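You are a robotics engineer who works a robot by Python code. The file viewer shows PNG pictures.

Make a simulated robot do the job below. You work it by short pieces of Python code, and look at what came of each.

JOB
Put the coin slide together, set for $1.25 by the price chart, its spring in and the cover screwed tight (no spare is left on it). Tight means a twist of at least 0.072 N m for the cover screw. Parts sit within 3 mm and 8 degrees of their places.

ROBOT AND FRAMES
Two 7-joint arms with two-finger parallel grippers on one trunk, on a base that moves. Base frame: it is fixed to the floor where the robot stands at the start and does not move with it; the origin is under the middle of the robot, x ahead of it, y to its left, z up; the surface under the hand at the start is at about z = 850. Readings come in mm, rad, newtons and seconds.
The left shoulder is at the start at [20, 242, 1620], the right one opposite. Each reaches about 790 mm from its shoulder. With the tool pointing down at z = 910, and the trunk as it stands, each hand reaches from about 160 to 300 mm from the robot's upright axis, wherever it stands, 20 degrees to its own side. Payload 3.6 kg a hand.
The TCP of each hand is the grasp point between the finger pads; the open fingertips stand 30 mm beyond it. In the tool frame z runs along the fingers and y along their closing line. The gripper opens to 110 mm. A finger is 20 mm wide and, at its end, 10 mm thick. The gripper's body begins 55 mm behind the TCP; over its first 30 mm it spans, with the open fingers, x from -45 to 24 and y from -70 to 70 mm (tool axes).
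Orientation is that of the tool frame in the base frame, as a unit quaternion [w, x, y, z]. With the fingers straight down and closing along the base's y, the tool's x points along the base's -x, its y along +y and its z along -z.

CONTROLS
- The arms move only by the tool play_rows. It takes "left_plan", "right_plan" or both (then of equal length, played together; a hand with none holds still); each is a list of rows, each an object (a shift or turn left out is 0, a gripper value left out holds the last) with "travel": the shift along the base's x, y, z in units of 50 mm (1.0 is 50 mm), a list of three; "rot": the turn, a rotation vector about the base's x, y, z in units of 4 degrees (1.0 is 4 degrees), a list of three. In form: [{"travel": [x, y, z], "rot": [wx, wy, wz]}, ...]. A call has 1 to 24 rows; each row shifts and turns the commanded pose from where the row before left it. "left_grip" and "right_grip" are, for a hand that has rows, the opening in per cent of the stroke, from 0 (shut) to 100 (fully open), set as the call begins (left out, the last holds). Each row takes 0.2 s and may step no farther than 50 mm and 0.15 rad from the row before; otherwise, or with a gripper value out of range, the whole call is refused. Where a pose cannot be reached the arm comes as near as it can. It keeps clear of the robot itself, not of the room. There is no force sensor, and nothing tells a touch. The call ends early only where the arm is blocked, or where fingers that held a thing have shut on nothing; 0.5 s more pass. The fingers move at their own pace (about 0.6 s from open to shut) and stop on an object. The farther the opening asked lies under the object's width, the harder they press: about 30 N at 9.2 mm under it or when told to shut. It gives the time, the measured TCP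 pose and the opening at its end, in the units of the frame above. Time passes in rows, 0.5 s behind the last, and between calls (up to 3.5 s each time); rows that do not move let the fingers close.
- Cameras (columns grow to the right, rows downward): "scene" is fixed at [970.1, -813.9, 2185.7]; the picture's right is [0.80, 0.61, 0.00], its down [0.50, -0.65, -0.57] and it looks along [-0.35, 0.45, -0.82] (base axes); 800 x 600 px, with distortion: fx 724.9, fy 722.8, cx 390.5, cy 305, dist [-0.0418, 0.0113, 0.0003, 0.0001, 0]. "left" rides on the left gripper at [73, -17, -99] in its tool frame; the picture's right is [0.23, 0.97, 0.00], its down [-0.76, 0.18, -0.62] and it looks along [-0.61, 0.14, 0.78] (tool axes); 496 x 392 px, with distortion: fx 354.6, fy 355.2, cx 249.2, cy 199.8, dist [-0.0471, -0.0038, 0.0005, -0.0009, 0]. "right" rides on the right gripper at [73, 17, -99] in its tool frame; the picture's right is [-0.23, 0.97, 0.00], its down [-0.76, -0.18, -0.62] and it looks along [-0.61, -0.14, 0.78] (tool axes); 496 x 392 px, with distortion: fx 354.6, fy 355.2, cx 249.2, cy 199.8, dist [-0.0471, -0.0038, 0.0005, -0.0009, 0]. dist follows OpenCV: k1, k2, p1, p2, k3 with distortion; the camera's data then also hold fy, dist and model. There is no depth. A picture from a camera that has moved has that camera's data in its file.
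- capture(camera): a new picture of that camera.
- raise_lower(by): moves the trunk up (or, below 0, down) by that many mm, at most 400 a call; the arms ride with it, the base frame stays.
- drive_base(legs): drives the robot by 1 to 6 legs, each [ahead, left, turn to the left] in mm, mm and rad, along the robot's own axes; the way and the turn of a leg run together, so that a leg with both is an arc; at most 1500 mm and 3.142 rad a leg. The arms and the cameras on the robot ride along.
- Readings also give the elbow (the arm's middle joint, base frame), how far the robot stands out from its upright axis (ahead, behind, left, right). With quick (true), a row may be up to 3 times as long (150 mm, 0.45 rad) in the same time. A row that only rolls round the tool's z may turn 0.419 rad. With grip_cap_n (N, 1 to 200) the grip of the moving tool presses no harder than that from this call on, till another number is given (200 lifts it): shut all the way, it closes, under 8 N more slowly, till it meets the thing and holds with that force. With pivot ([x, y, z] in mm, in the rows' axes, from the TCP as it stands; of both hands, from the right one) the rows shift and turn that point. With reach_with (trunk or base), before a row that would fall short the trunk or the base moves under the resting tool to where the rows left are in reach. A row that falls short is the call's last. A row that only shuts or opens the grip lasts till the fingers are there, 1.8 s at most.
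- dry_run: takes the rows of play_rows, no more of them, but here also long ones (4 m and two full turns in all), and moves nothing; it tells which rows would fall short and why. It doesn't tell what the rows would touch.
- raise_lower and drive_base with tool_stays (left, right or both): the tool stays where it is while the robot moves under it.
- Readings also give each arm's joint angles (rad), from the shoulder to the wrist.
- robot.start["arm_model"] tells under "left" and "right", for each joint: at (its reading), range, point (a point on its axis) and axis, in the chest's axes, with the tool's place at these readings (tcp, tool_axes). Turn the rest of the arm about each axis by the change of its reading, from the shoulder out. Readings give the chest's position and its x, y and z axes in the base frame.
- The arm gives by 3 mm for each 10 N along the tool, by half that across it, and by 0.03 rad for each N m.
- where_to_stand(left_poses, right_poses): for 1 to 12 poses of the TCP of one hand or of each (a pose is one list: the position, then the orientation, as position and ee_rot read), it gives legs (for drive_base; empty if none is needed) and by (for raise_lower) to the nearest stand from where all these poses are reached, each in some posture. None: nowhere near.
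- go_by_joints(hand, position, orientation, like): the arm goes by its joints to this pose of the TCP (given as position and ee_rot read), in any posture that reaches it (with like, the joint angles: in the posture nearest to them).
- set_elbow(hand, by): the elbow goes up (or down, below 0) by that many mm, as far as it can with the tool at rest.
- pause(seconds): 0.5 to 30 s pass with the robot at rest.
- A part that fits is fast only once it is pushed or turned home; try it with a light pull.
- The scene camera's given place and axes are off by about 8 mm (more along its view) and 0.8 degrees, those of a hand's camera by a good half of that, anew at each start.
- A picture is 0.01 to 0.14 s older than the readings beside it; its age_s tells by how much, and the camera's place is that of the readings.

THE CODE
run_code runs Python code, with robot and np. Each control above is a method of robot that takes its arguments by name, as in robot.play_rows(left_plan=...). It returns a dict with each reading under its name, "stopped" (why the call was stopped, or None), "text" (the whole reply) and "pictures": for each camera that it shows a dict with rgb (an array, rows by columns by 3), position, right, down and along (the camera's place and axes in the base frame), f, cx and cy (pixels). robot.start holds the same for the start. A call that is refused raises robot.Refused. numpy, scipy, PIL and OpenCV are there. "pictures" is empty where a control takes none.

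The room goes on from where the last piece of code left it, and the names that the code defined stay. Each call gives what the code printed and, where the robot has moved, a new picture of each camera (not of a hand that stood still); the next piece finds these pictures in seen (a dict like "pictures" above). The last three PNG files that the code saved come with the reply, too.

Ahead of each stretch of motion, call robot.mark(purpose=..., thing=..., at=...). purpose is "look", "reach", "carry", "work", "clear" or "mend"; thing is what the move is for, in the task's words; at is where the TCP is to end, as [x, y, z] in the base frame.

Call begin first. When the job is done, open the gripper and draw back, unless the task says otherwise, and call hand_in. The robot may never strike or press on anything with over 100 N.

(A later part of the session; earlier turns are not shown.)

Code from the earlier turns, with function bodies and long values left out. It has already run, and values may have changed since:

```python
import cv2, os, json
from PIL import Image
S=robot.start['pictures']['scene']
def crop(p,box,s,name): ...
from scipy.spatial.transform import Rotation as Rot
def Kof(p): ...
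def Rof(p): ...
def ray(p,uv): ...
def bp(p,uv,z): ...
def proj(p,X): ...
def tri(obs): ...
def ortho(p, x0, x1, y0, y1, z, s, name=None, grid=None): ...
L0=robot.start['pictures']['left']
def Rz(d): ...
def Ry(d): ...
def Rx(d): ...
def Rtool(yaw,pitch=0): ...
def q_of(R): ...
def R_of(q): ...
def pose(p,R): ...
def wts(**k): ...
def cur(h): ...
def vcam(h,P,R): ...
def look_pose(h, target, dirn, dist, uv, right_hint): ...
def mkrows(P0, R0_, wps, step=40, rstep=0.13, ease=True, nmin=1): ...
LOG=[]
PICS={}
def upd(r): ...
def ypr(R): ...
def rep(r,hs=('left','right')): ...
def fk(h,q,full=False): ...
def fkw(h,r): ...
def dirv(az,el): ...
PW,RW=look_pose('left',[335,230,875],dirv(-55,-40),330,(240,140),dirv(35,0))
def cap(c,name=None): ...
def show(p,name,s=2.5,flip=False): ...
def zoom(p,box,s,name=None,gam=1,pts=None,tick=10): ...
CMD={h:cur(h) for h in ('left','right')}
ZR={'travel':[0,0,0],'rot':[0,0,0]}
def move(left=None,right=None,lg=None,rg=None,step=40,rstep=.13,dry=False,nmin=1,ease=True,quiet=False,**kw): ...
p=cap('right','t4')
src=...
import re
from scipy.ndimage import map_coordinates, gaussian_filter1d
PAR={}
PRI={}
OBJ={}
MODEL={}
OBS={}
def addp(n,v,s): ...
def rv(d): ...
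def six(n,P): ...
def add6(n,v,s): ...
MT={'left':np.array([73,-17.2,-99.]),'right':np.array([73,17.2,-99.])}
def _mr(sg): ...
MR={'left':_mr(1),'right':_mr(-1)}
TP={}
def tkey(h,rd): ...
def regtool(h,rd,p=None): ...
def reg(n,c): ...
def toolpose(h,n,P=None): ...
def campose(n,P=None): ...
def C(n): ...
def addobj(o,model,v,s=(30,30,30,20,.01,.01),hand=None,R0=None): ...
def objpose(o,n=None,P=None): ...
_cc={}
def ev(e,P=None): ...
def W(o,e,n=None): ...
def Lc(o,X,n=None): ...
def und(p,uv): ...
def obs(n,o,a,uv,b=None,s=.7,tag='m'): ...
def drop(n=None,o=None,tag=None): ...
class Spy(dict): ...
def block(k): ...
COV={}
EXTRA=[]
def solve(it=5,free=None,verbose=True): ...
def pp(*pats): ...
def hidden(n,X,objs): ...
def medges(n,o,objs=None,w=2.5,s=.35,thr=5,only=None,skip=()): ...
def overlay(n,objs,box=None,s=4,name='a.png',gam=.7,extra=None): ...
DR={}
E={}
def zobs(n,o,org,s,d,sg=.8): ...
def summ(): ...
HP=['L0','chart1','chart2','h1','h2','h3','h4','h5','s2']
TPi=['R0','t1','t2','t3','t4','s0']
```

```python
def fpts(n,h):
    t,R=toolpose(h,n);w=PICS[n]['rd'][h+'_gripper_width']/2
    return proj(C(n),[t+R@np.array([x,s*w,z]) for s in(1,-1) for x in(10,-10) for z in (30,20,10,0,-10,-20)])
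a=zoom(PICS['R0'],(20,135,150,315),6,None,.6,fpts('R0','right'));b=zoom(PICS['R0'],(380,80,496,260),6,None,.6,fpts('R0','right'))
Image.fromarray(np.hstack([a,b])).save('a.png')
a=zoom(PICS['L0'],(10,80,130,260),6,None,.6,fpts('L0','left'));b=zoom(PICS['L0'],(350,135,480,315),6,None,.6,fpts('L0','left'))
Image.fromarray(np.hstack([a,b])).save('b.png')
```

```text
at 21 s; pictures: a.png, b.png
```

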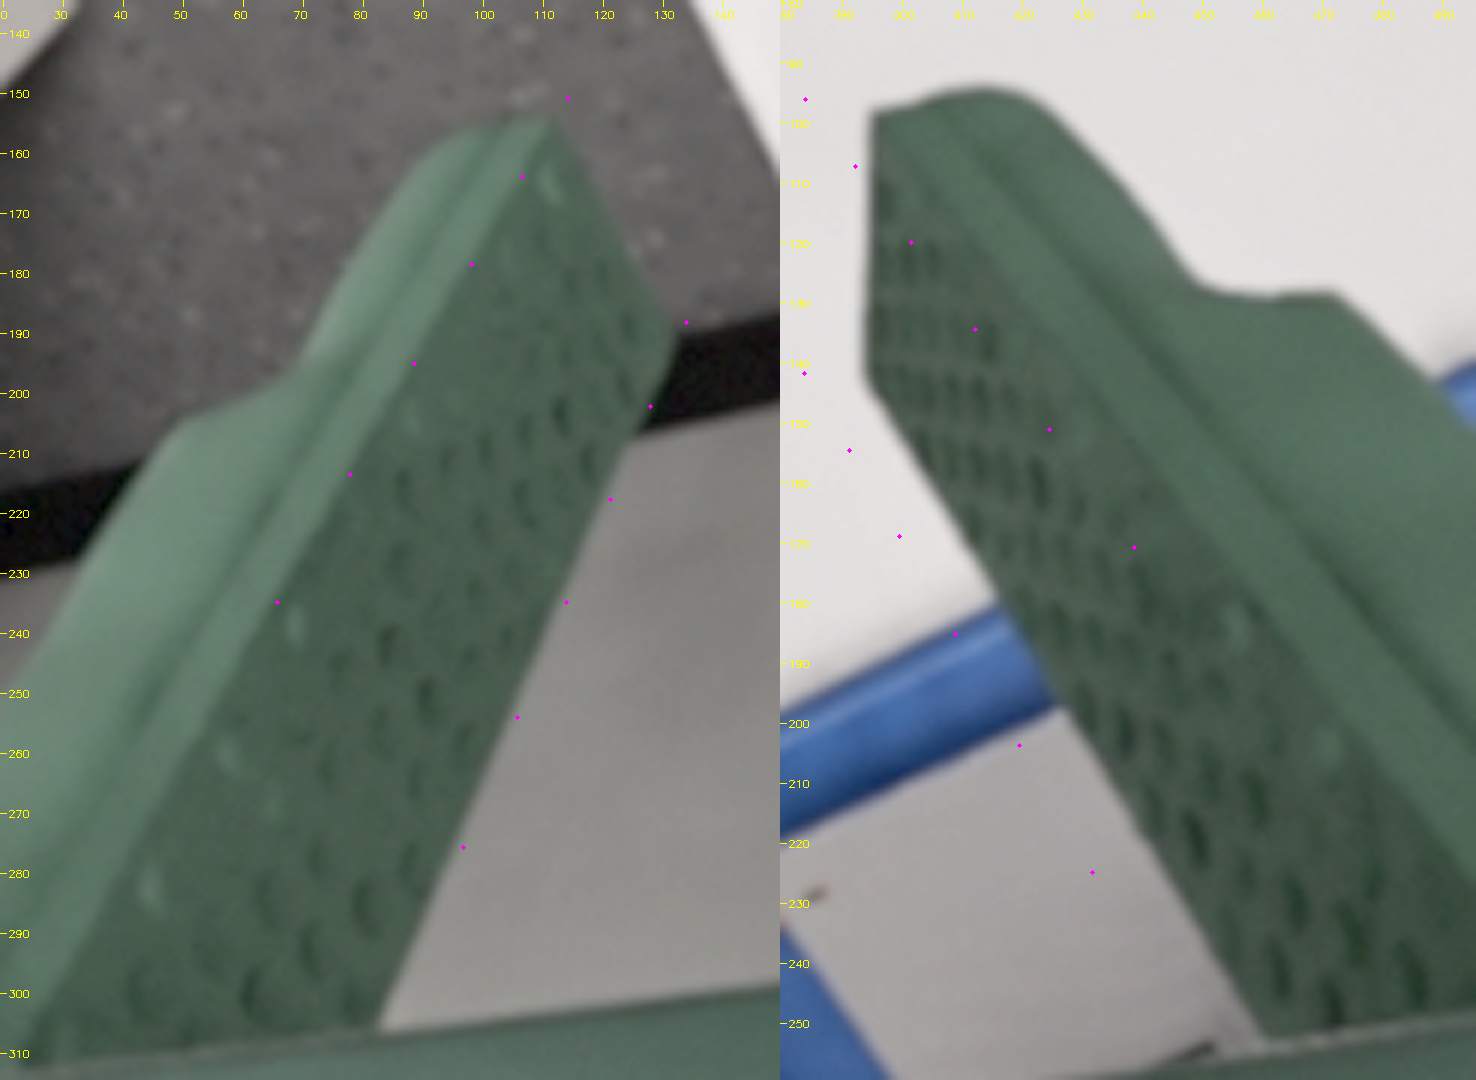

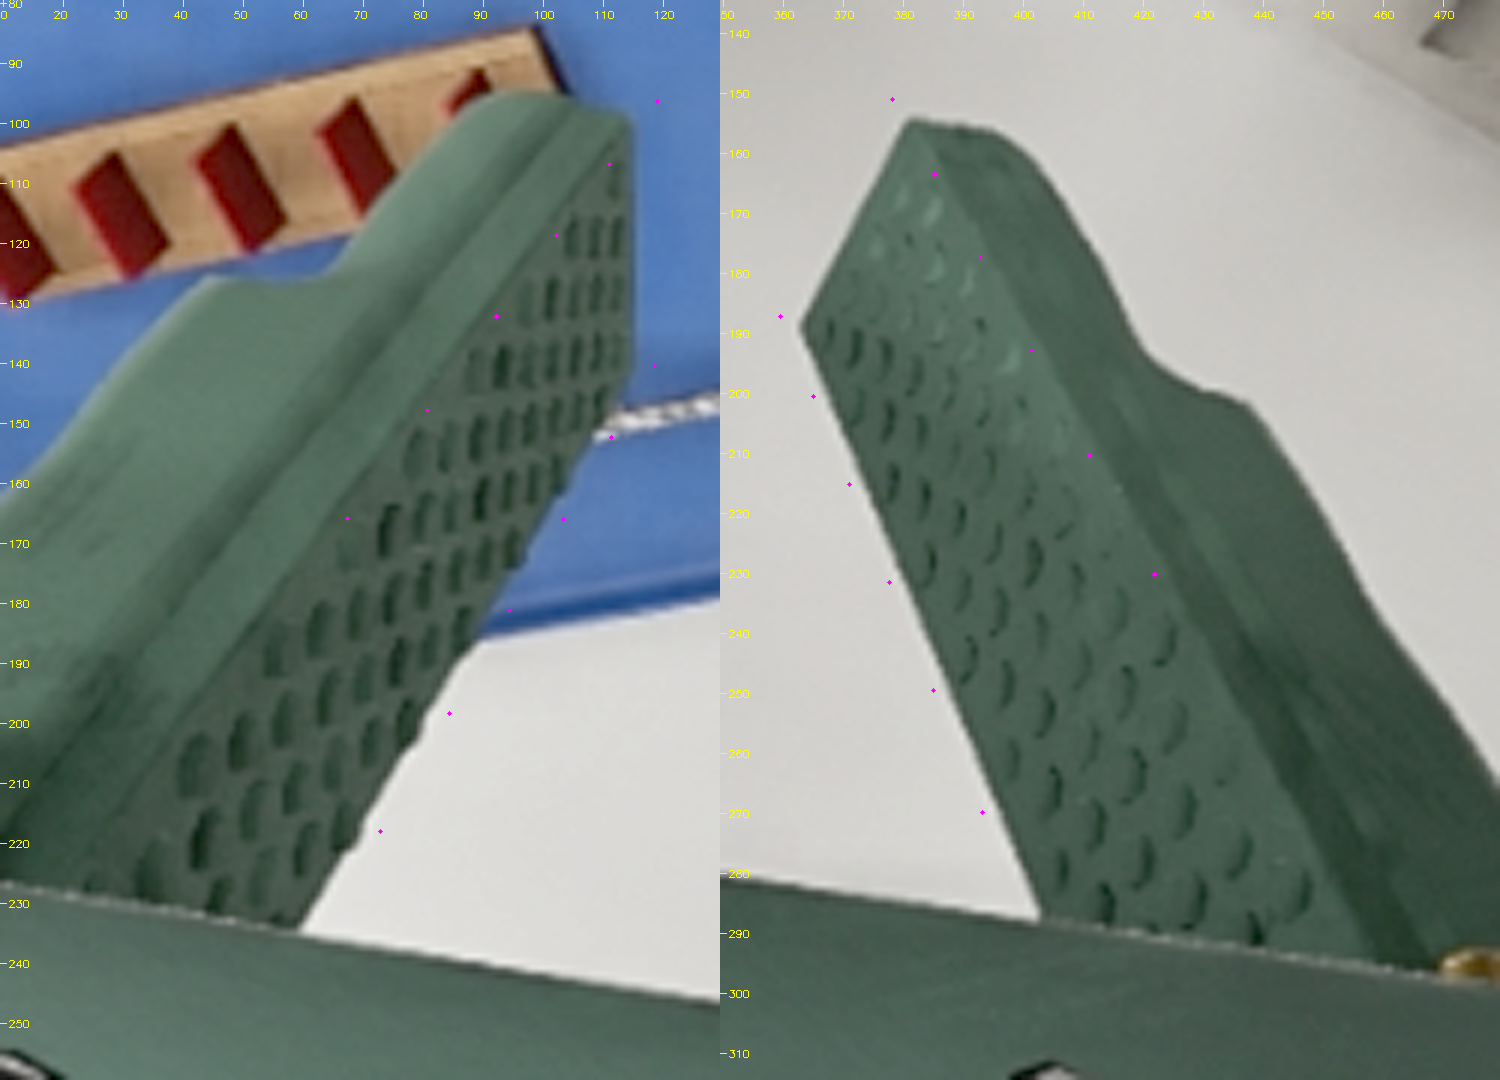

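```python
addp('ftz',30,.4);addp('ftx',10,.3);addp('fto',0,.4)
zobs('R0','Fright',(20,135),6,{'ftx,-55-fto,ftz':(549,112),'-ftx,-55-fto,ftz':(678,337)},.6)
zobs('R0','Fright',(380-130,80),6,{'ftx,55+fto,ftz':(871,108),'-ftx,55+fto,ftz':(863,380)},.6)
zobs('L0','Fleft',(10,80),6,{'ftx,-55-fto,ftz':(633,113),'-ftx,-55-fto,ftz':(634,374)},.6)
zobs('L0','Fleft',(350-120,135),6,{'ftx,55+fto,ftz':(910,114),'-ftx,55+fto,ftz':(798,327)},.6)
obs('R0','Fright','-ftx,-55-fto,30',(20+381/6-.5,135+1025/6-.5),'-ftx,-55-fto,0',.6)
obs('R0','Fright','-ftx,55+fto,30',(250+1262/6-.5,80+1030/6-.5),'-ftx,55+fto,0',.6)
obs('L0','Fleft','-ftx,-55-fto,30',(10+303/6-.5,80+925/6-.5),'-ftx,-55-fto,0',.6)
obs('L0','Fleft','-ftx,55+fto,30',(230+1038/6-.5,135+912/6-.5),'-ftx,55+fto,0',.6)
for k,v in dict(hv=40,pu=95,wo=50,cw=50,sp=6.5,pf=-90,wr=115,cr=115).items():PRI[k]=(v,.03 if k=='sp' else .12)
PAR['st']=14;PRI['st']=(14,1)
solve(6);summ()
```

```text
h5/H:0.6 h4/H:0.7 h1/H:0.8 L0/H:1.0 s0/H:0.5 t4/S0:0.6 t4/C0:0.6 t3/S0:0.7 t3/C0:0.4 s0/C0:0.3 s0/S0:0.3 t1/S0:0.3 t1/C0:0.5 R0/C0:0.7 R0/S0:0.6 chart1/H:0.4 chart2/H:0.6 h2/H:0.9 h3/H:0.9 s2/H:0.5 t2/S0:0.2 t2/C0:0.4 R0/Fright:0.7 L0/Fleft:0.3
mleft_0=0.48(0.47) mleft_1=0.26(0.28) mleft_2=-2.27(0.79) mleft_3=0.16(0.09) mleft_4=-0.24(0.08) mleft_5=0.23(0.07) fleft=-0.09(0.00)
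mright_0=-2.42(0.45) mright_1=-1.53(0.27) mright_2=5.53(0.74) mright_3=-0.25(0.11) mright_4=0.15(0.10) mright_5=-0.64(0.07) fright=-0.01(0.00)
mscene_0=6.32(4.97) mscene_1=-1.94(4.07) mscene_2=8.38(5.17) mscene_3=0.55(0.17) mscene_4=-0.78(0.19) mscene_5=-0.25(0.13) fscene=-0.03(0.00)
H_0=320.60(0.49) H_1=214.75(0.49) H_2=882.63(0.78) H_3=8.75(0.10)
S0_0=697.52(0.68) S0_1=-410.01(0.50) S0_2=877.33(0.94) S0_3=204.00(0.11)
C0_0=642.25(0.55) C0_1=-315.44(0.46) C0_2=867.81(0.94) C0_3=203.97(0.10)
fleft=-0.09(0.00) fright=-0.01(0.00) fscene=-0.03(0.00) hv=40.01(0.10) pu=95.00(0.11) wf=-44.61(0.17) wr=115.00(0.11) ri=108.34(0.20) wi=29.57(0.09) wo=49.99(0.08) fd=14.91(0.14) pf=-90.00(0.11) pt=9.64(0.21) mf=-89.53(0.43) mr=123.70(0.57) mw=74.83(0.43) mt=4.50(1.17) spu=38.78(0.40) sph=9.75(0.69) dh=6.73(0.82) rb0=93.79(0.90) rbi=8.41(1.23) rbo=9.55(1.34) rbh=7.75(1.21) sw=29.11(0.08) sr=120.50(0.36) sf=-32.03(0.37) sff=-39.79(0.32) sh=15.45(0.31) w0=63.64(0.29) w1=108.07(0.38) ww=4.31(0.07) sl=12.16(0.21) sp=6.49(0.02) ss=1.60(-1.00) st=14.00(-1.00) cw=50.04(0.09) cf=-44.76(0.31) cr=115.02(0.12) g0=-45.03(0.35) g1=-21.46(0.29) gw=27.58(0.09) gh=24.09(0.27) ct=3.00(-1.00) ftz=29.83(0.39) ftx=9.79(0.09) fto=0.81(0.27)
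at 21 s; pictures: none, as the robot has not moved
```

```python
G=W('S0',[2,0,19]);yaw=PAR['S0_3']-180
r=move(right=[(G+[0,0,35],Rtool(yaw))],rg=74)
def snap(n,cams='rl'):
    for c in cams:
        cn={'r':'right','l':'left','s':'scene'}[c];cap(cn,n+c);reg(n+c,cn)
snap('a1','r')
for w in (4,2):
    for o in('S0','C0'):medges('a1r',o,['S0','C0'],w=w)
    solve(4,verbose=w==2)
summ();overlay('a1r',['S0','C0'],(0,0,496,300),3);print(toolpose('right','a1r')[0]-CMD['right'][0],ypr(toolpose('right','a1r')[1]))
```

```text
t 22.0 stopped None base [37.5, -100.2, 0.794] chest [56.8, -80.8, 1287.1]
  right [694.3, -411.1, 931.1] [23.9  -0.06  0.25] w 74.1 q [-0.398, 1.042, 0.621, 1.307, 1.689, -1.857, 0.431]
  err [-1.39 -0.27 -0.23] fk err [-1.24 -1.47  1.34] rot [ 0.2   0.16 -0.1 ]
h5/H:0.6 h4/H:0.7 h1/H:0.8 L0/H:1.0 s0/H:0.5 t4/S0:0.6 t4/C0:0.6 t3/S0:0.7 t3/C0:0.4 s0/C0:0.2 s0/S0:0.3 t1/S0:0.4 t1/C0:0.5 R0/C0:0.7 R0/S0:0.6 chart1/H:0.4 chart2/H:0.6 h2/H:0.9 h3/H:0.9 s2/H:0.5 t2/S0:0.3 t2/C0:0.4 R0/Fright:0.7 L0/Fleft:0.3 a1r/S0:1.1 a1r/C0:0.5
mleft_0=0.55(0.46) mleft_1=0.24(0.28) mleft_2=-2.37(0.78) mleft_3=0.15(0.09) mleft_4=-0.24(0.08) mleft_5=0.23(0.07) fleft=-0.09(0.00)
mright_0=-2.33(0.44) mright_1=-1.44(0.25) mright_2=5.49(0.73) mright_3=-0.27(0.09) mright_4=0.13(0.08) mright_5=-0.64(0.07) fright=-0.03(0.00)
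mscene_0=6.70(4.92) mscene_1=-2.19(3.99) mscene_2=9.45(5.09) mscene_3=0.54(0.17) mscene_4=-0.78(0.19) mscene_5=-0.26(0.13) fscene=-0.02(0.00)
H_0=320.57(0.49) H_1=214.79(0.49) H_2=882.71(0.78) H_3=8.75(0.10)
S0_0=697.86(0.59) S0_1=-410.22(0.39) S0_2=877.26(0.88) S0_3=203.96(0.09)
C0_0=642.43(0.49) C0_1=-315.56(0.37) C0_2=867.87(0.88) C0_3=203.97(0.09)
fleft=-0.09(0.00) fright=-0.03(0.00) fscene=-0.02(0.00) hv=40.01(0.10) pu=95.00(0.11) wf=-44.62(0.17) wr=115.00(0.11) ri=108.35(0.20) wi=29.57(0.09) wo=49.99(0.08) fd=14.91(0.14) pf=-90.00(0.11) pt=9.64(0.21) mf=-89.54(0.43) mr=123.71(0.57) mw=74.84(0.43) mt=4.51(1.17) spu=38.78(0.40) sph=9.75(0.69) dh=6.74(0.82) rb0=93.80(0.90) rbi=8.41(1.23) rbo=9.55(1.34) rbh=7.75(1.21) sw=29.09(0.08) sr=120.65(0.34) sf=-32.11(0.37) sff=-39.93(0.31) sh=15.38(0.29) w0=63.71(0.28) w1=108.21(0.36) ww=4.32(0.07) sl=12.18(0.21) sp=6.49(0.02) ss=1.60(-1.00) st=14.00(-1.00) cw=50.06(0.08) cf=-44.83(0.30) cr=115.02(0.12) g0=-44.97(0.31) g1=-21.40(0.27) gw=27.56(0.08) gh=24.35(0.19) ct=3.00(-1.00) ftz=29.84(0.39) ftx=9.80(0.09) fto=0.86(0.27)
[-1.05 -0.36 -1.27] [23.95 -0.14  0.18]
at 22 s; pictures: scene, right, a.png
```

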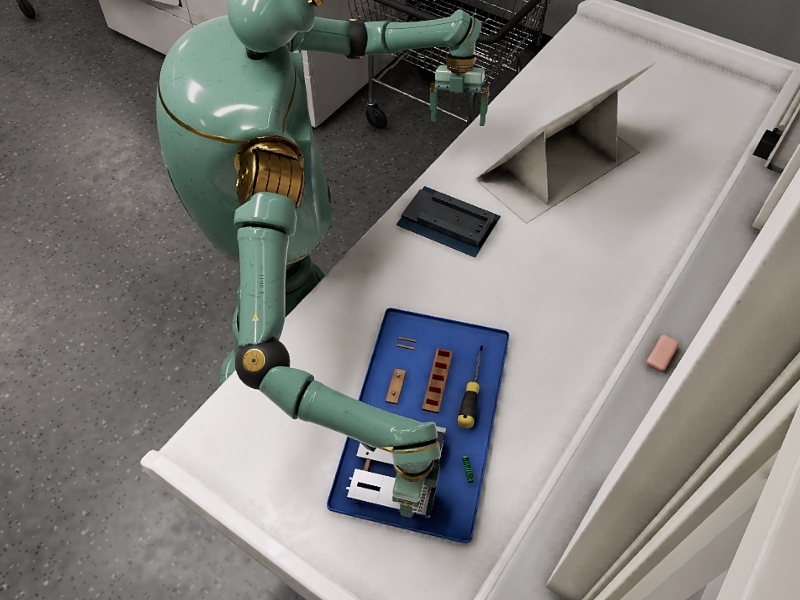

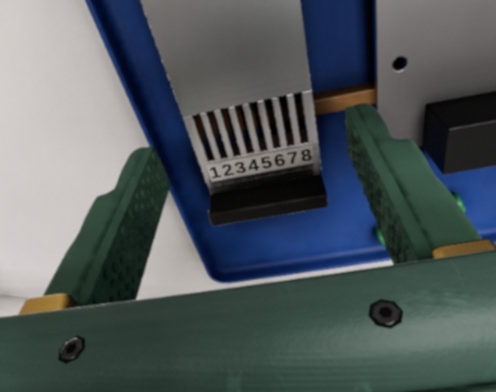

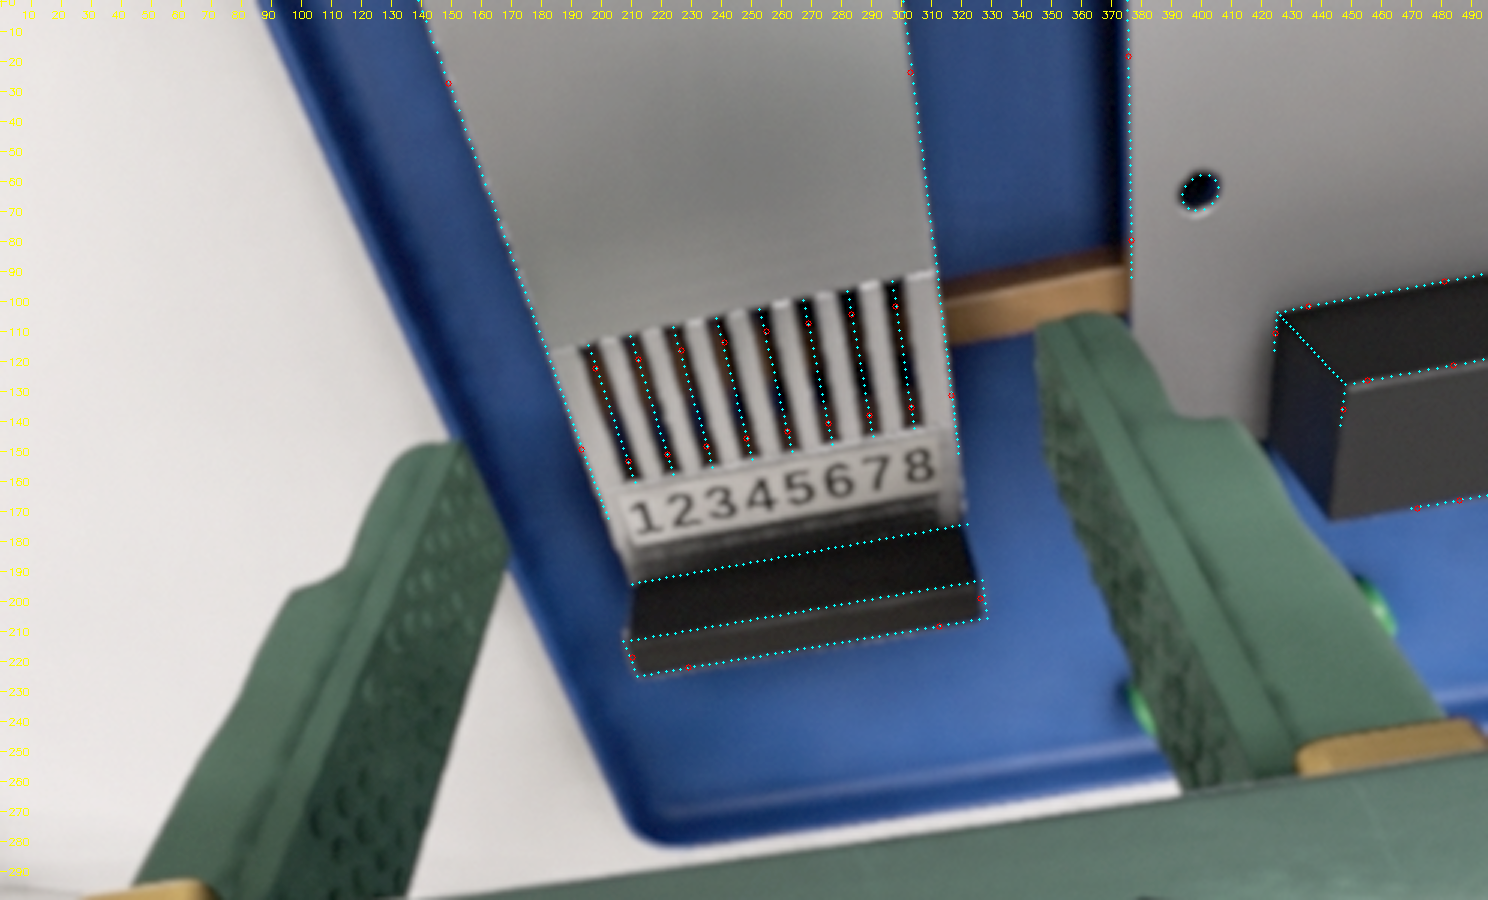

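```python
addp('hw',28,2)
for s,t in (('L',''),('R','-')):MODEL['S']['edges']['h'+s]=(f'sf,{t}hw,sh',f'sff,{t}hw,sh')
for k,L in OBS.items():
    if k[1]=='S0':
        for x in L:
            for f in 'ab':
                if x[f] and re.match(r'sff?,',x[f]):x[f]=x[f].replace('sw','hw')
solve(3,verbose=False)
def sync(h,n): 
    t,R=toolpose(h,n);print('sync',h,t-CMD[h][0],np.degrees(Rot.from_matrix(R@CMD[h][1].T).as_rotvec()));CMD[h]=(t,R)
def grip(h,w,n=1,**kw):
    r=move(**{h:[],h[0]+'g':w},nmin=n,quiet=True,**kw);print('grip',h,r[h+'_gripper_width'],r['stopped'],r[h+'_position'],'t',r['time_s']);return r
sync('right','a1r')
G=W('S0',[2,0,18.5]);yaw=PAR['S0_3']-180;print(G,yaw)
r=move(right=[(G,Rtool(yaw))],step=20)
snap('a2','r')
for w in (4,2):
    for o in('S0','C0'):medges('a2r',o,['S0','C0'],w=w)
    solve(3,verbose=False)
print('tcp in slide',Lc('S0',toolpose('right','a2r')[0]),ypr(toolpose('right','a2r')[1]));pp('mright.*','S0_[0-3]','sw|hw|sp')
overlay('a2r',['S0','C0'],(0,0,496,300),3);
```

```text
sync right [-1.05 -0.39 -1.3 ] [ 0.09  0.21 -0.03]
[ 695.94 -411.11  895.7 ] 23.975477187027906
t 22.9 stopped None base [37.5, -100.2, 0.794] chest [56.8, -80.7, 1287.1]
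  right [696.8, -410.7, 896.5] [24.01 -0.07 -0.34] w 74.1 q [-0.316, 1.009, 0.52, 1.229, 1.602, -1.759, 0.356]
  err [0.86 0.41 0.8 ] fk err [-0.01 -0.36  2.62] rot [-0.34 -0.07  0.04]
tcp in slide [ 1.98 -0.2  19.28] [23.94 -0.05 -0.31]
mright_0=-2.40(0.42) mright_1=-1.52(0.23) mright_2=5.39(0.73) mright_3=-0.22(0.08) mright_4=0.15(0.08) mright_5=-0.63(0.07)
S0_0=697.85(0.55) S0_1=-410.21(0.33) S0_2=876.93(0.84) S0_3=204.01(0.09)
sw=29.17(0.07) sp=6.48(0.02) hw=28.37(0.13)
at 23 s; pictures: scene, right, a.png
```

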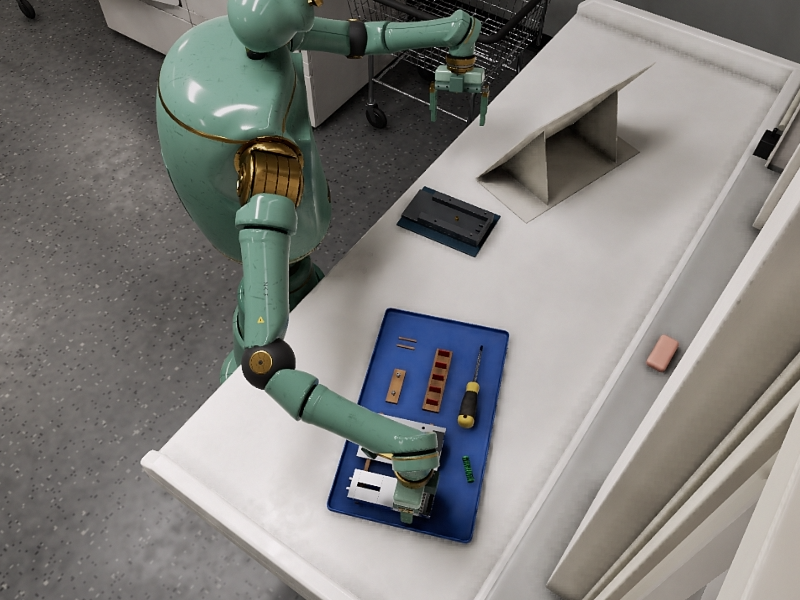

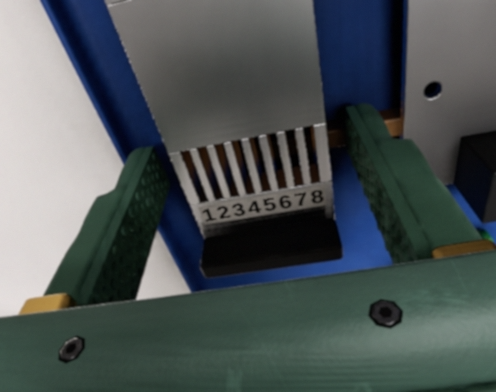

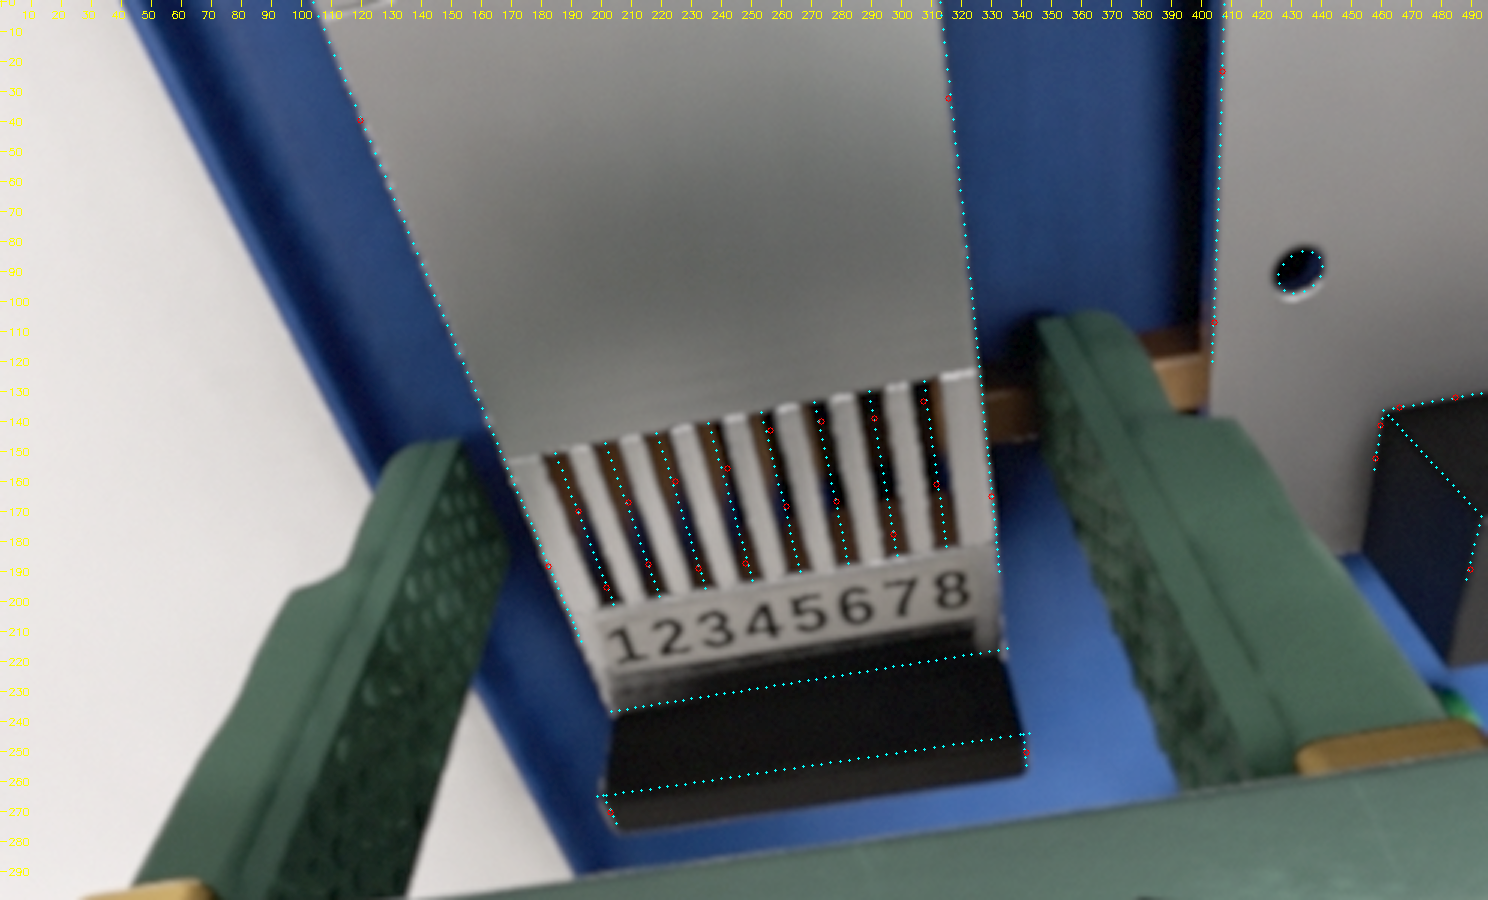

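```python
E=MODEL['S']['edges']
for i in range(8):
    del E['slot%d'%(i+1)]
    for s,t in (('a','+'),('b','-')):E['slot%d'%(i+1)+s]=(f'-sl,{3.5-i}*sp{t}ss,0',f'sl,{3.5-i}*sp{t}ss,0')
SLOTS=[k for k in E if k.startswith('slot')]
for n in ('a1r','a2r'):medges(n,'S0',['S0','C0'],w=2)
zobs('a2r','S0',(0,0),3,{'sl,3.5*sp,0':(555,453),'sl,-3.5*sp,0':(926,378),'-sl,3.5*sp,0':(613,604),'-sl,-3.5*sp,0':(947,548),'sff,hw,sh':(618,837),'sff,-hw,sh':(1028,770)})
zobs('a2r','C0',(0,0),3,{'0,hv,0':(1299,273)})
zobs('a1r','C0',(0,0),3,{'0,hv,0':(1200,193)})
solve(3,verbose=False);pp('mright.*','S0_[0-3]','sw|hw|sp|ss|sl|sf|sff|sh')
r=grip('right',0);snap('a3','r')
robot.mark(purpose='carry',thing='slide',at=W('H',[-62,0,18]).tolist())
r=move(right=[(G+[0,0,60],Rtool(yaw))],step=25);snap('a4','rs')
def attach(o,src,n,h,s=(2,2,2,2,2,2)):
    t,R=objpose(src,n);a,b=toolpose(h,n);addobj(o,OBJ[src]['model'],list(b.T@(t-a))+[0,0,0],s,hand=h,R0=b.T@R)
attach('S1','S0','a2r','right')
for w in (5,2):
    medges('a4r','S1',['S1','C0'],w=w,skip=SLOTS if w>3 else ());medges('a4r','C0',['S1','C0'],w=w);solve(3,verbose=False)
pp('S1_.');print([PRI['S1_%d'%i][0] for i in range(3)])
overlay('a4r',['S1','C0'],(0,0,496,300),3);
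```

```text
mright_0=-2.43(0.42) mright_1=-1.45(0.23) mright_2=5.36(0.73) mright_3=-0.21(0.08) mright_4=0.12(0.08) mright_5=-0.63(0.07)
S0_0=697.64(0.51) S0_1=-410.34(0.32) S0_2=877.23(0.83) S0_3=204.01(0.09)
sw=29.12(0.07) sf=-31.73(0.35) sff=-39.24(0.30) sh=16.35(0.30) sl=12.22(0.14) sp=6.49(0.01) ss=1.67(0.02) hw=28.37(0.13)
grip right 57.6 None [696.1, -411.9, 896.3] t 24.5
t 25.8 stopped None base [37.5, -100.2, 0.794] chest [55.2, -79.7, 1285.5]
  right [697.1, -410.5, 957.4] [24.01  0.09 -0.14] w 57.6 q [-0.447, 1.066, 0.7, 1.358, 1.745, -1.93, 0.492]
  err [1.16 0.61 1.7 ] fk err [-1.43  0.32  2.98] rot [-0.09 -0.14  0.04]
S1_0=-1.70(2.00) S1_1=-0.10(0.13) S1_2=17.84(0.74) S1_3=0.28(0.14) S1_4=1.24(0.35) S1_5=-0.91(0.56)
[-1.7254303412241627, -0.1592881128990509, 18.880469237505125]
at 26 s; pictures: scene, right, a.png
```

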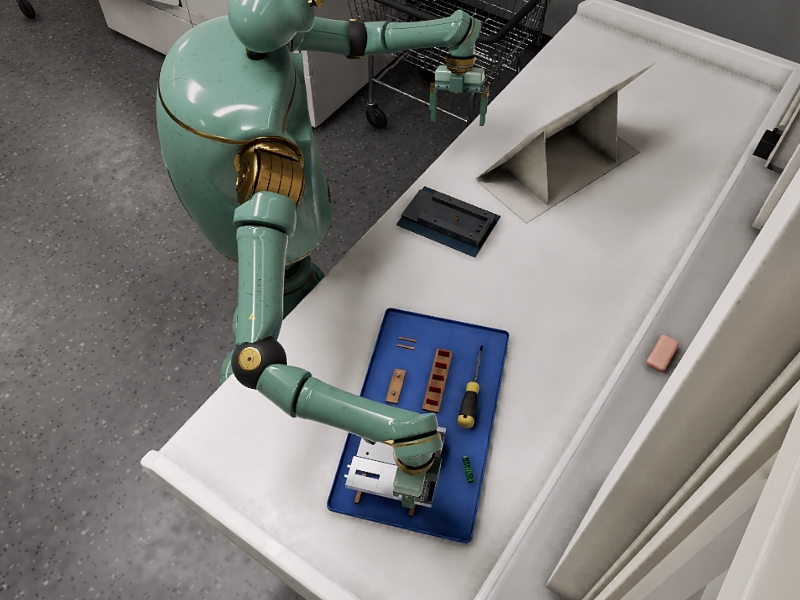

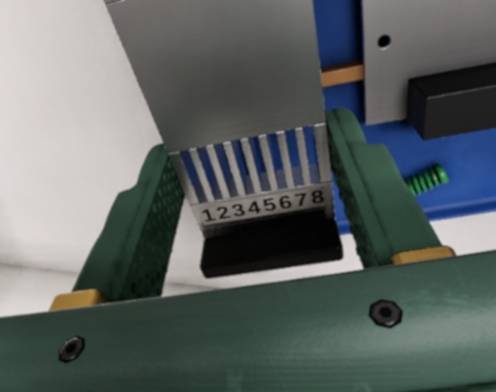

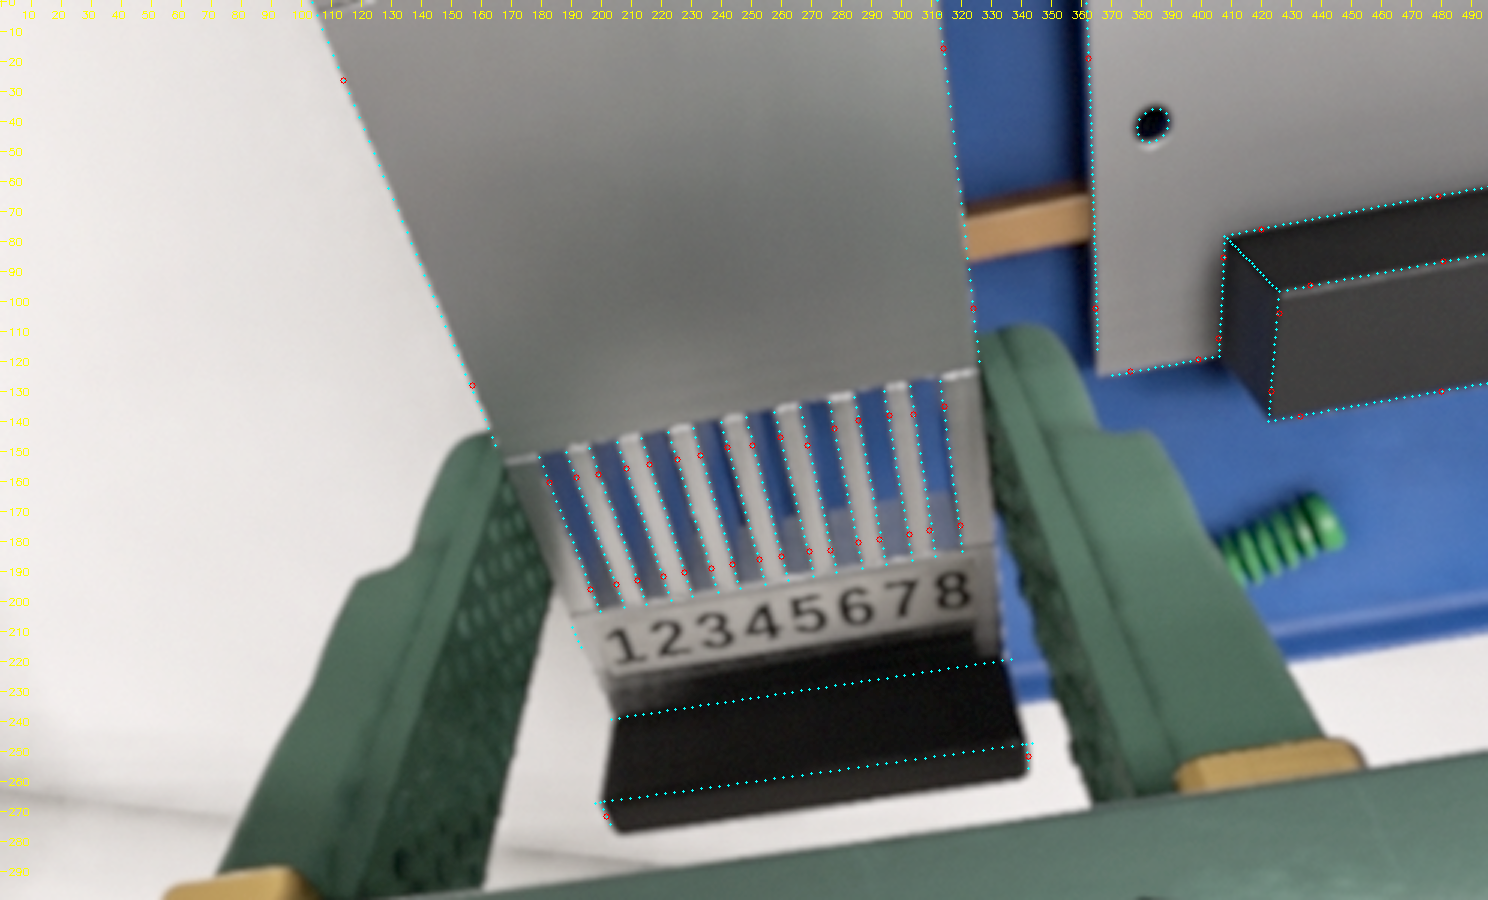

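```python
for i,s in enumerate((.5,.5,.5,.5,.7,.5)):PRI['S1_%d'%i]=(PRI['S1_%d'%i][0],s)
solve(3,verbose=False)
def tool_for(o,t,R):
    a,b=objpose(o);Rt=R@b.T;return np.array(t)-Rt@a,Rt
RH=objpose('H')[1]
Pt,Rt=tool_for('S1',W('H',[-63,0,38]),RH);print(Pt,ypr(Rt))
wp=[([600,-200,975],Rtool(70)),([430,70,975],Rtool(140)),(Pt,Rt)]
move(right=wp,dry=True,step=45,rstep=.14)
```

```text
[259.81 204.91 938.98] [-171.48   -1.07   -0.61]
22 rows: every row is in reach
at 26 s; pictures: scene
```

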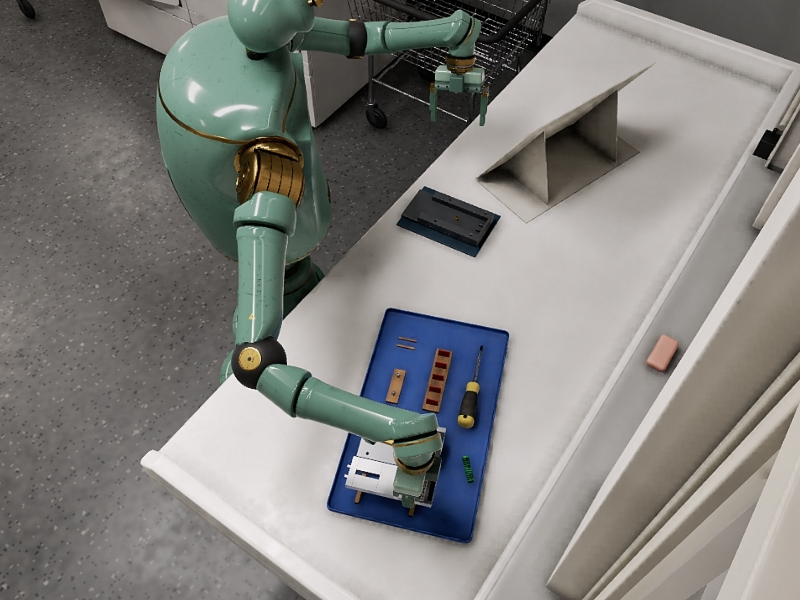

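```python
wp[-1]=(Pt,Rtool(188.7))
r=move(right=wp,step=45,rstep=.14);snap('a5','rls')
attach('S2','S1','a5r','right',(.5,.5,.5,.5,1.5,.5))
for w in (4,2):
    for n in('a5r','a5l'):
        medges(n,'S2',['S2','H'],w=w,skip=SLOTS if (w>3 or n=='a5l') else ());medges(n,'H',['S2','H'],w=w)
    solve(3,verbose=False)
def rel(o,ref,n):
    t,R=objpose(o,n);a,b=objpose(ref,n);e=Rot.from_matrix(b.T@R).as_euler('ZYX',degrees=True);print(o,'in',ref,b.T@(t-a),'ypr',e);return b.T@(t-a),e
rel('S2','H','a5r');pp('S2_.','H_[0-3]','mright.*','mleft.*')
overlay('a5r',['S2','H'],(0,0,496,300),3);overlay('a5l',['S2','H'],(90,50,390,270),5,'b.png');
```

```text
t 31.4 stopped None base [37.5, -100.2, 0.794] chest [56.2, -79.4, 1286.2]
  right [257.5, 206.0, 940.4] [-171.4     0.11   -0.12] w 57.6 q [0.82, -0.021, -1.134, 1.574, 1.6, -2.393, -0.333]
  err [-2.31  1.09  1.42] fk err [-0.92 -0.14  1.7 ] rot [ 0.11  0.12 -0.1 ]
S2 in H [-64.1   -0.25  40.22] ypr [ 0.11  0.43 -0.03]
S2_0=-1.84(0.32) S2_1=-0.07(0.10) S2_2=18.30(0.32) S2_3=-0.03(0.10) S2_4=-0.82(0.17) S2_5=0.45(0.27)
H_0=320.38(0.35) H_1=215.03(0.34) H_2=881.98(0.47) H_3=8.70(0.08)
mright_0=-2.32(0.31) mright_1=-1.46(0.21) mright_2=5.57(0.39) mright_3=-0.19(0.08) mright_4=0.14(0.07) mright_5=-0.62(0.06)
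mleft_0=0.58(0.35) mleft_1=0.30(0.24) mleft_2=-2.17(0.54) mleft_3=0.21(0.07) mleft_4=-0.26(0.07) mleft_5=0.27(0.06)
at 31 s; pictures: scene, right, a.png, b.png
```

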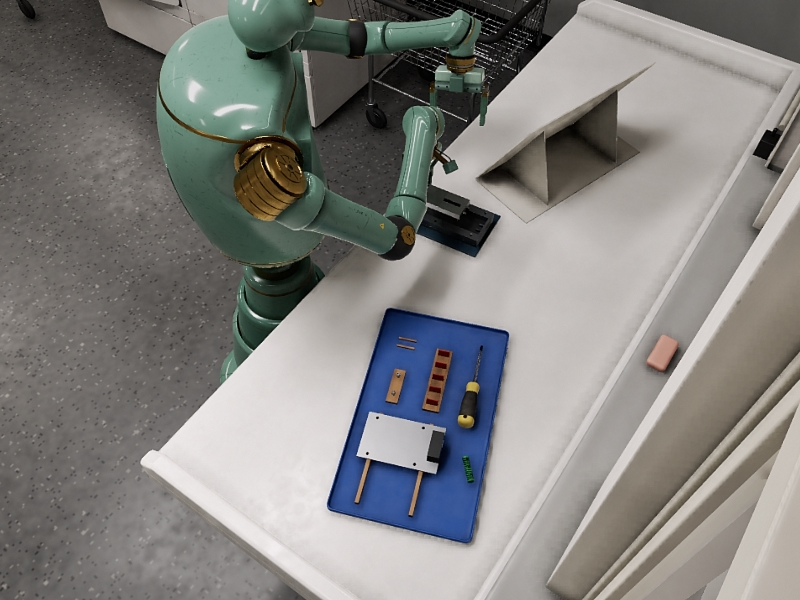

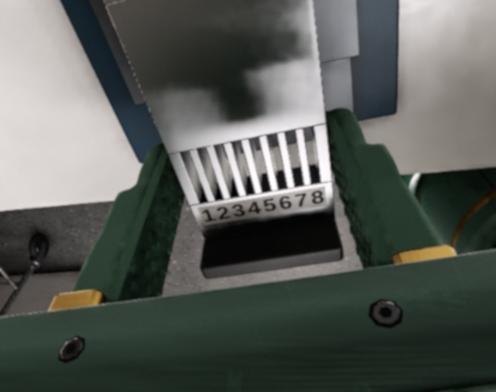

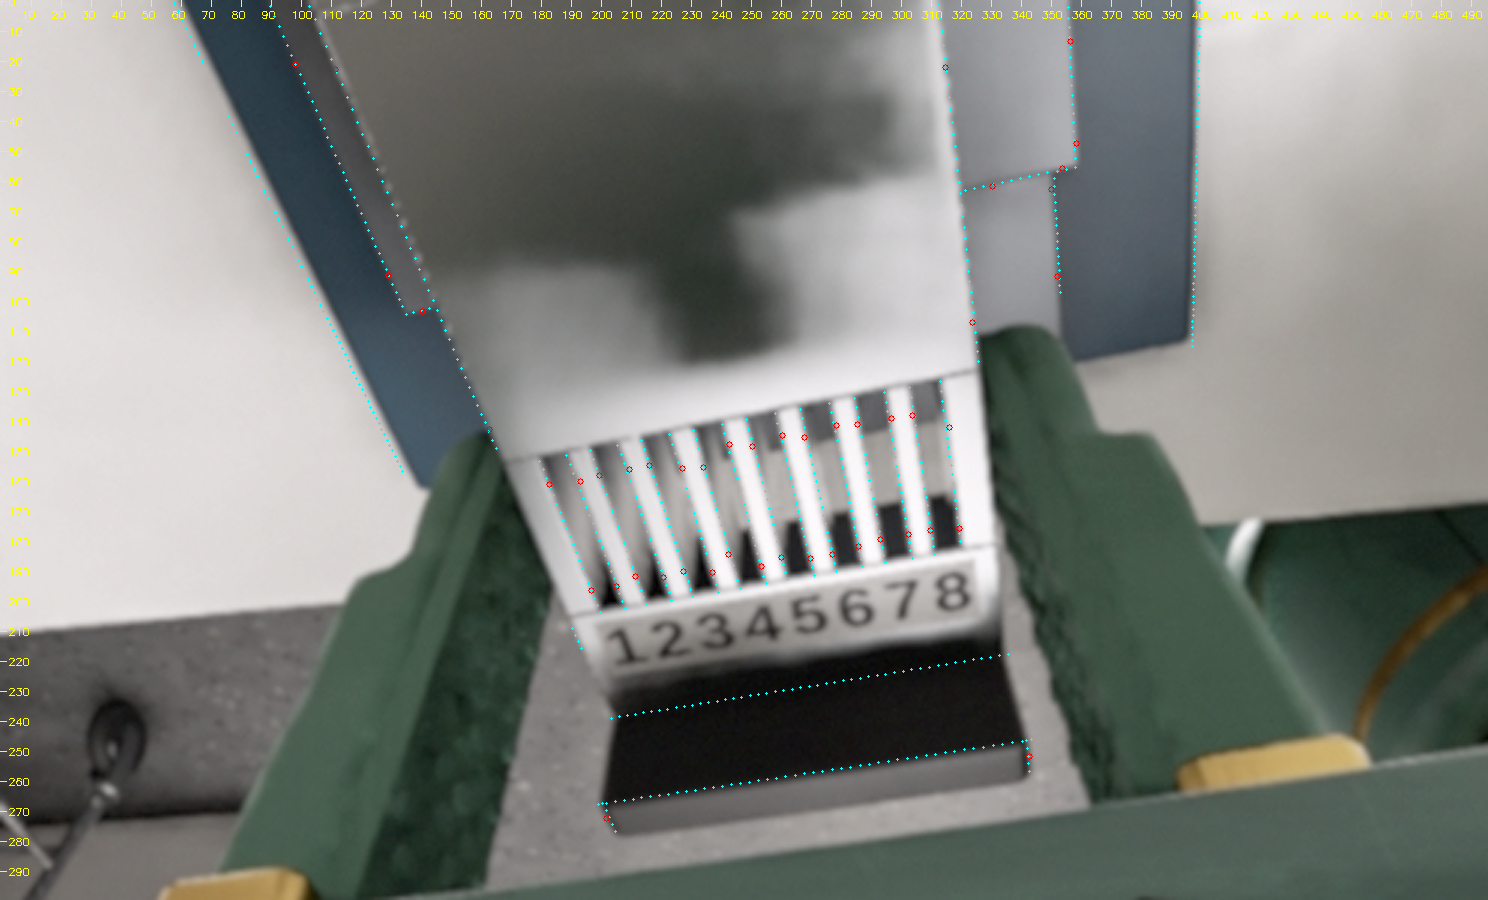

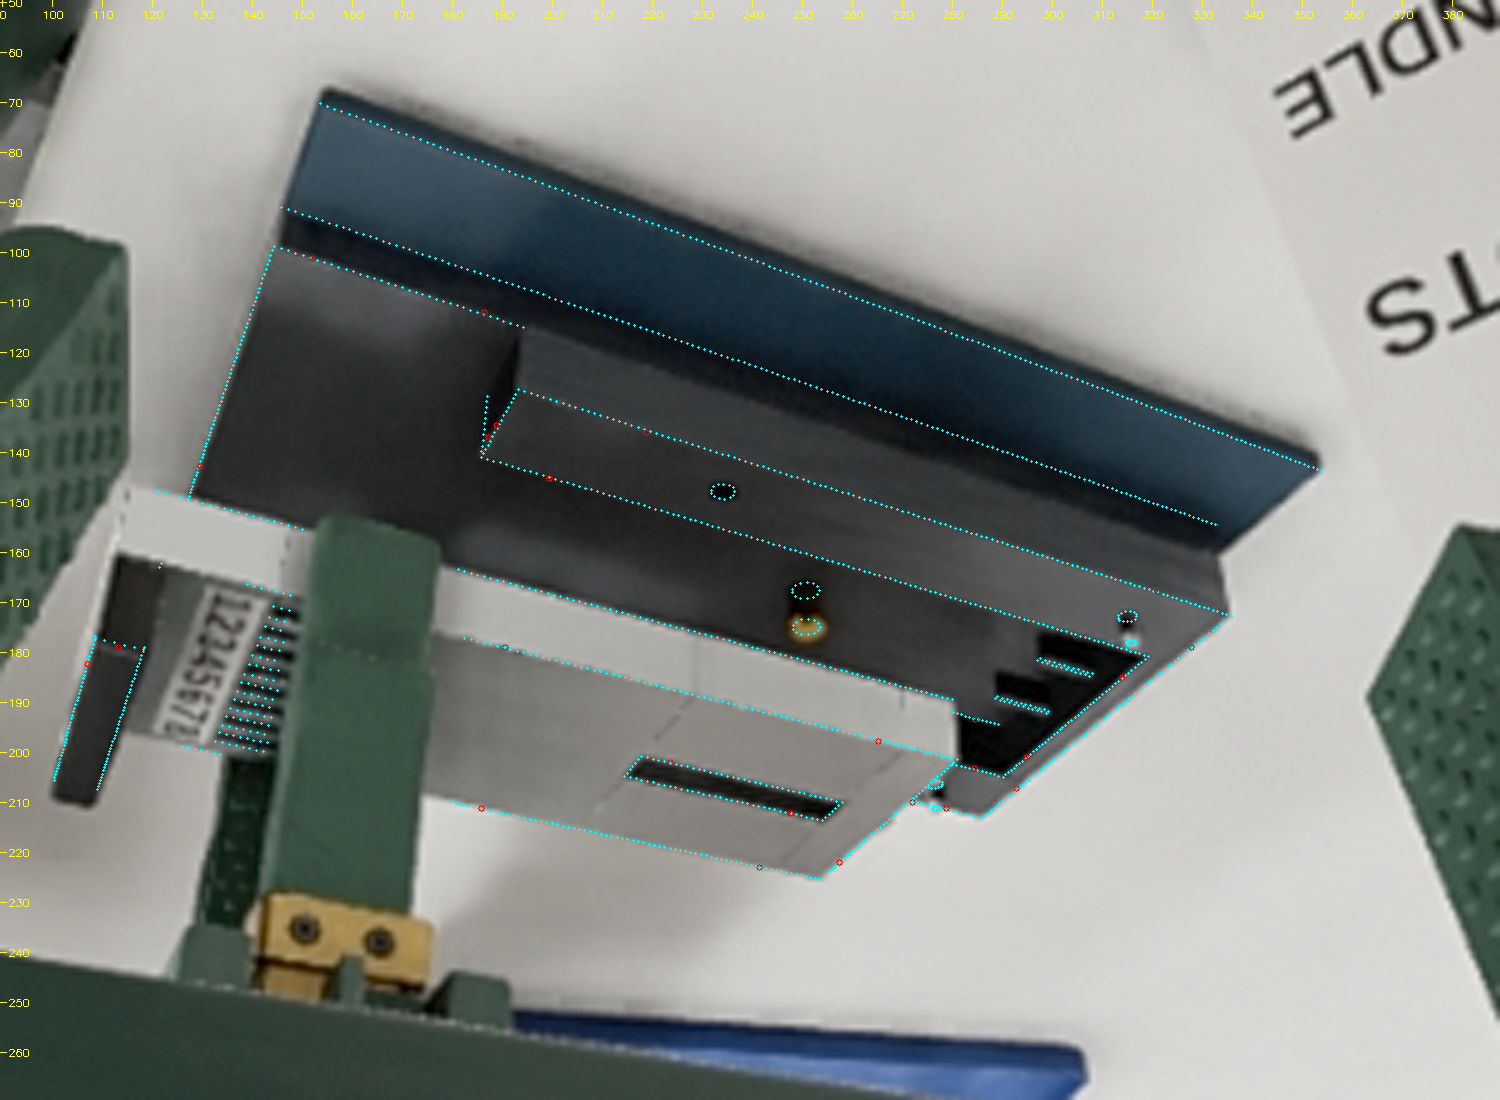

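```python
a=bp(C('t4'),(349.3,241.2),862);b=bp(C('t4'),(400.3,219.3),862);print('spring',a,b,np.linalg.norm(a-b))
MODEL['S']['edges']['bL']=MODEL['S']['draw'].pop('bL')
sync('right','a5r')
Pt,Rt=tool_for('S2',W('H',[-63,0,17]),objpose('H')[1]);print(Pt,ypr(Rt))
r=move(right=[(Pt,Rt)],step=12);snap('a6','rl')
def fit(ns,objs,ws=(4,2),occ=None,**k):
    for w in ws:
        for n in ns:
            for o in objs:
                sk=(SLOTS if (w>3 or n[-1]!='r') else [])+(['bL'] if n[-1]=='r' else [])
                medges(n,o,occ or objs,w=w,skip=sk)
        solve(3,verbose=False,**k)
fit(['a6r','a6l'],['S2','H']);rel('S2','H','a6r');pp('S2_.','H_[0-3]','st')
overlay('a6r',['S2','H'],(0,0,496,300),3);overlay('a6l',['S2','H'],(90,50,390,270),5,'b.png');
```

```text
spring [ 763.08 -313.3   862.  ] [ 727.11 -277.54  862.  ] 50.716299364773064
sync right [-0.86  0.32  1.52] [ 0.12  0.22 -0.09]
[259.87 205.62 917.3 ] [-171.5    -0.24   -0.19]
t 32.7 stopped None base [37.5, -100.2, 0.794] chest [56.3, -79.4, 1286.2]
  right [259.9, 204.6, 916.0] [-171.28   -0.36   -0.2 ] w 57.6 q [0.78, -0.023, -1.14, 1.532, 1.489, -2.311, -0.426]
  err [ 0.03 -1.02 -1.3 ] fk err [-0.09 -0.9   0.24] rot [ 0.04 -0.12  0.22]
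S2 in H [-63.32  -0.2   16.56] ypr [ 0.06 -0.06 -0.02]
S2_0=-1.85(0.30) S2_1=-0.06(0.10) S2_2=18.32(0.31) S2_3=-0.02(0.08) S2_4=-0.85(0.13) S2_5=0.46(0.22)
H_0=320.74(0.30) H_1=214.99(0.28) H_2=881.88(0.41) H_3=8.76(0.08)
st=13.90(0.34)
at 33 s; pictures: scene, right, a.png, b.png
```

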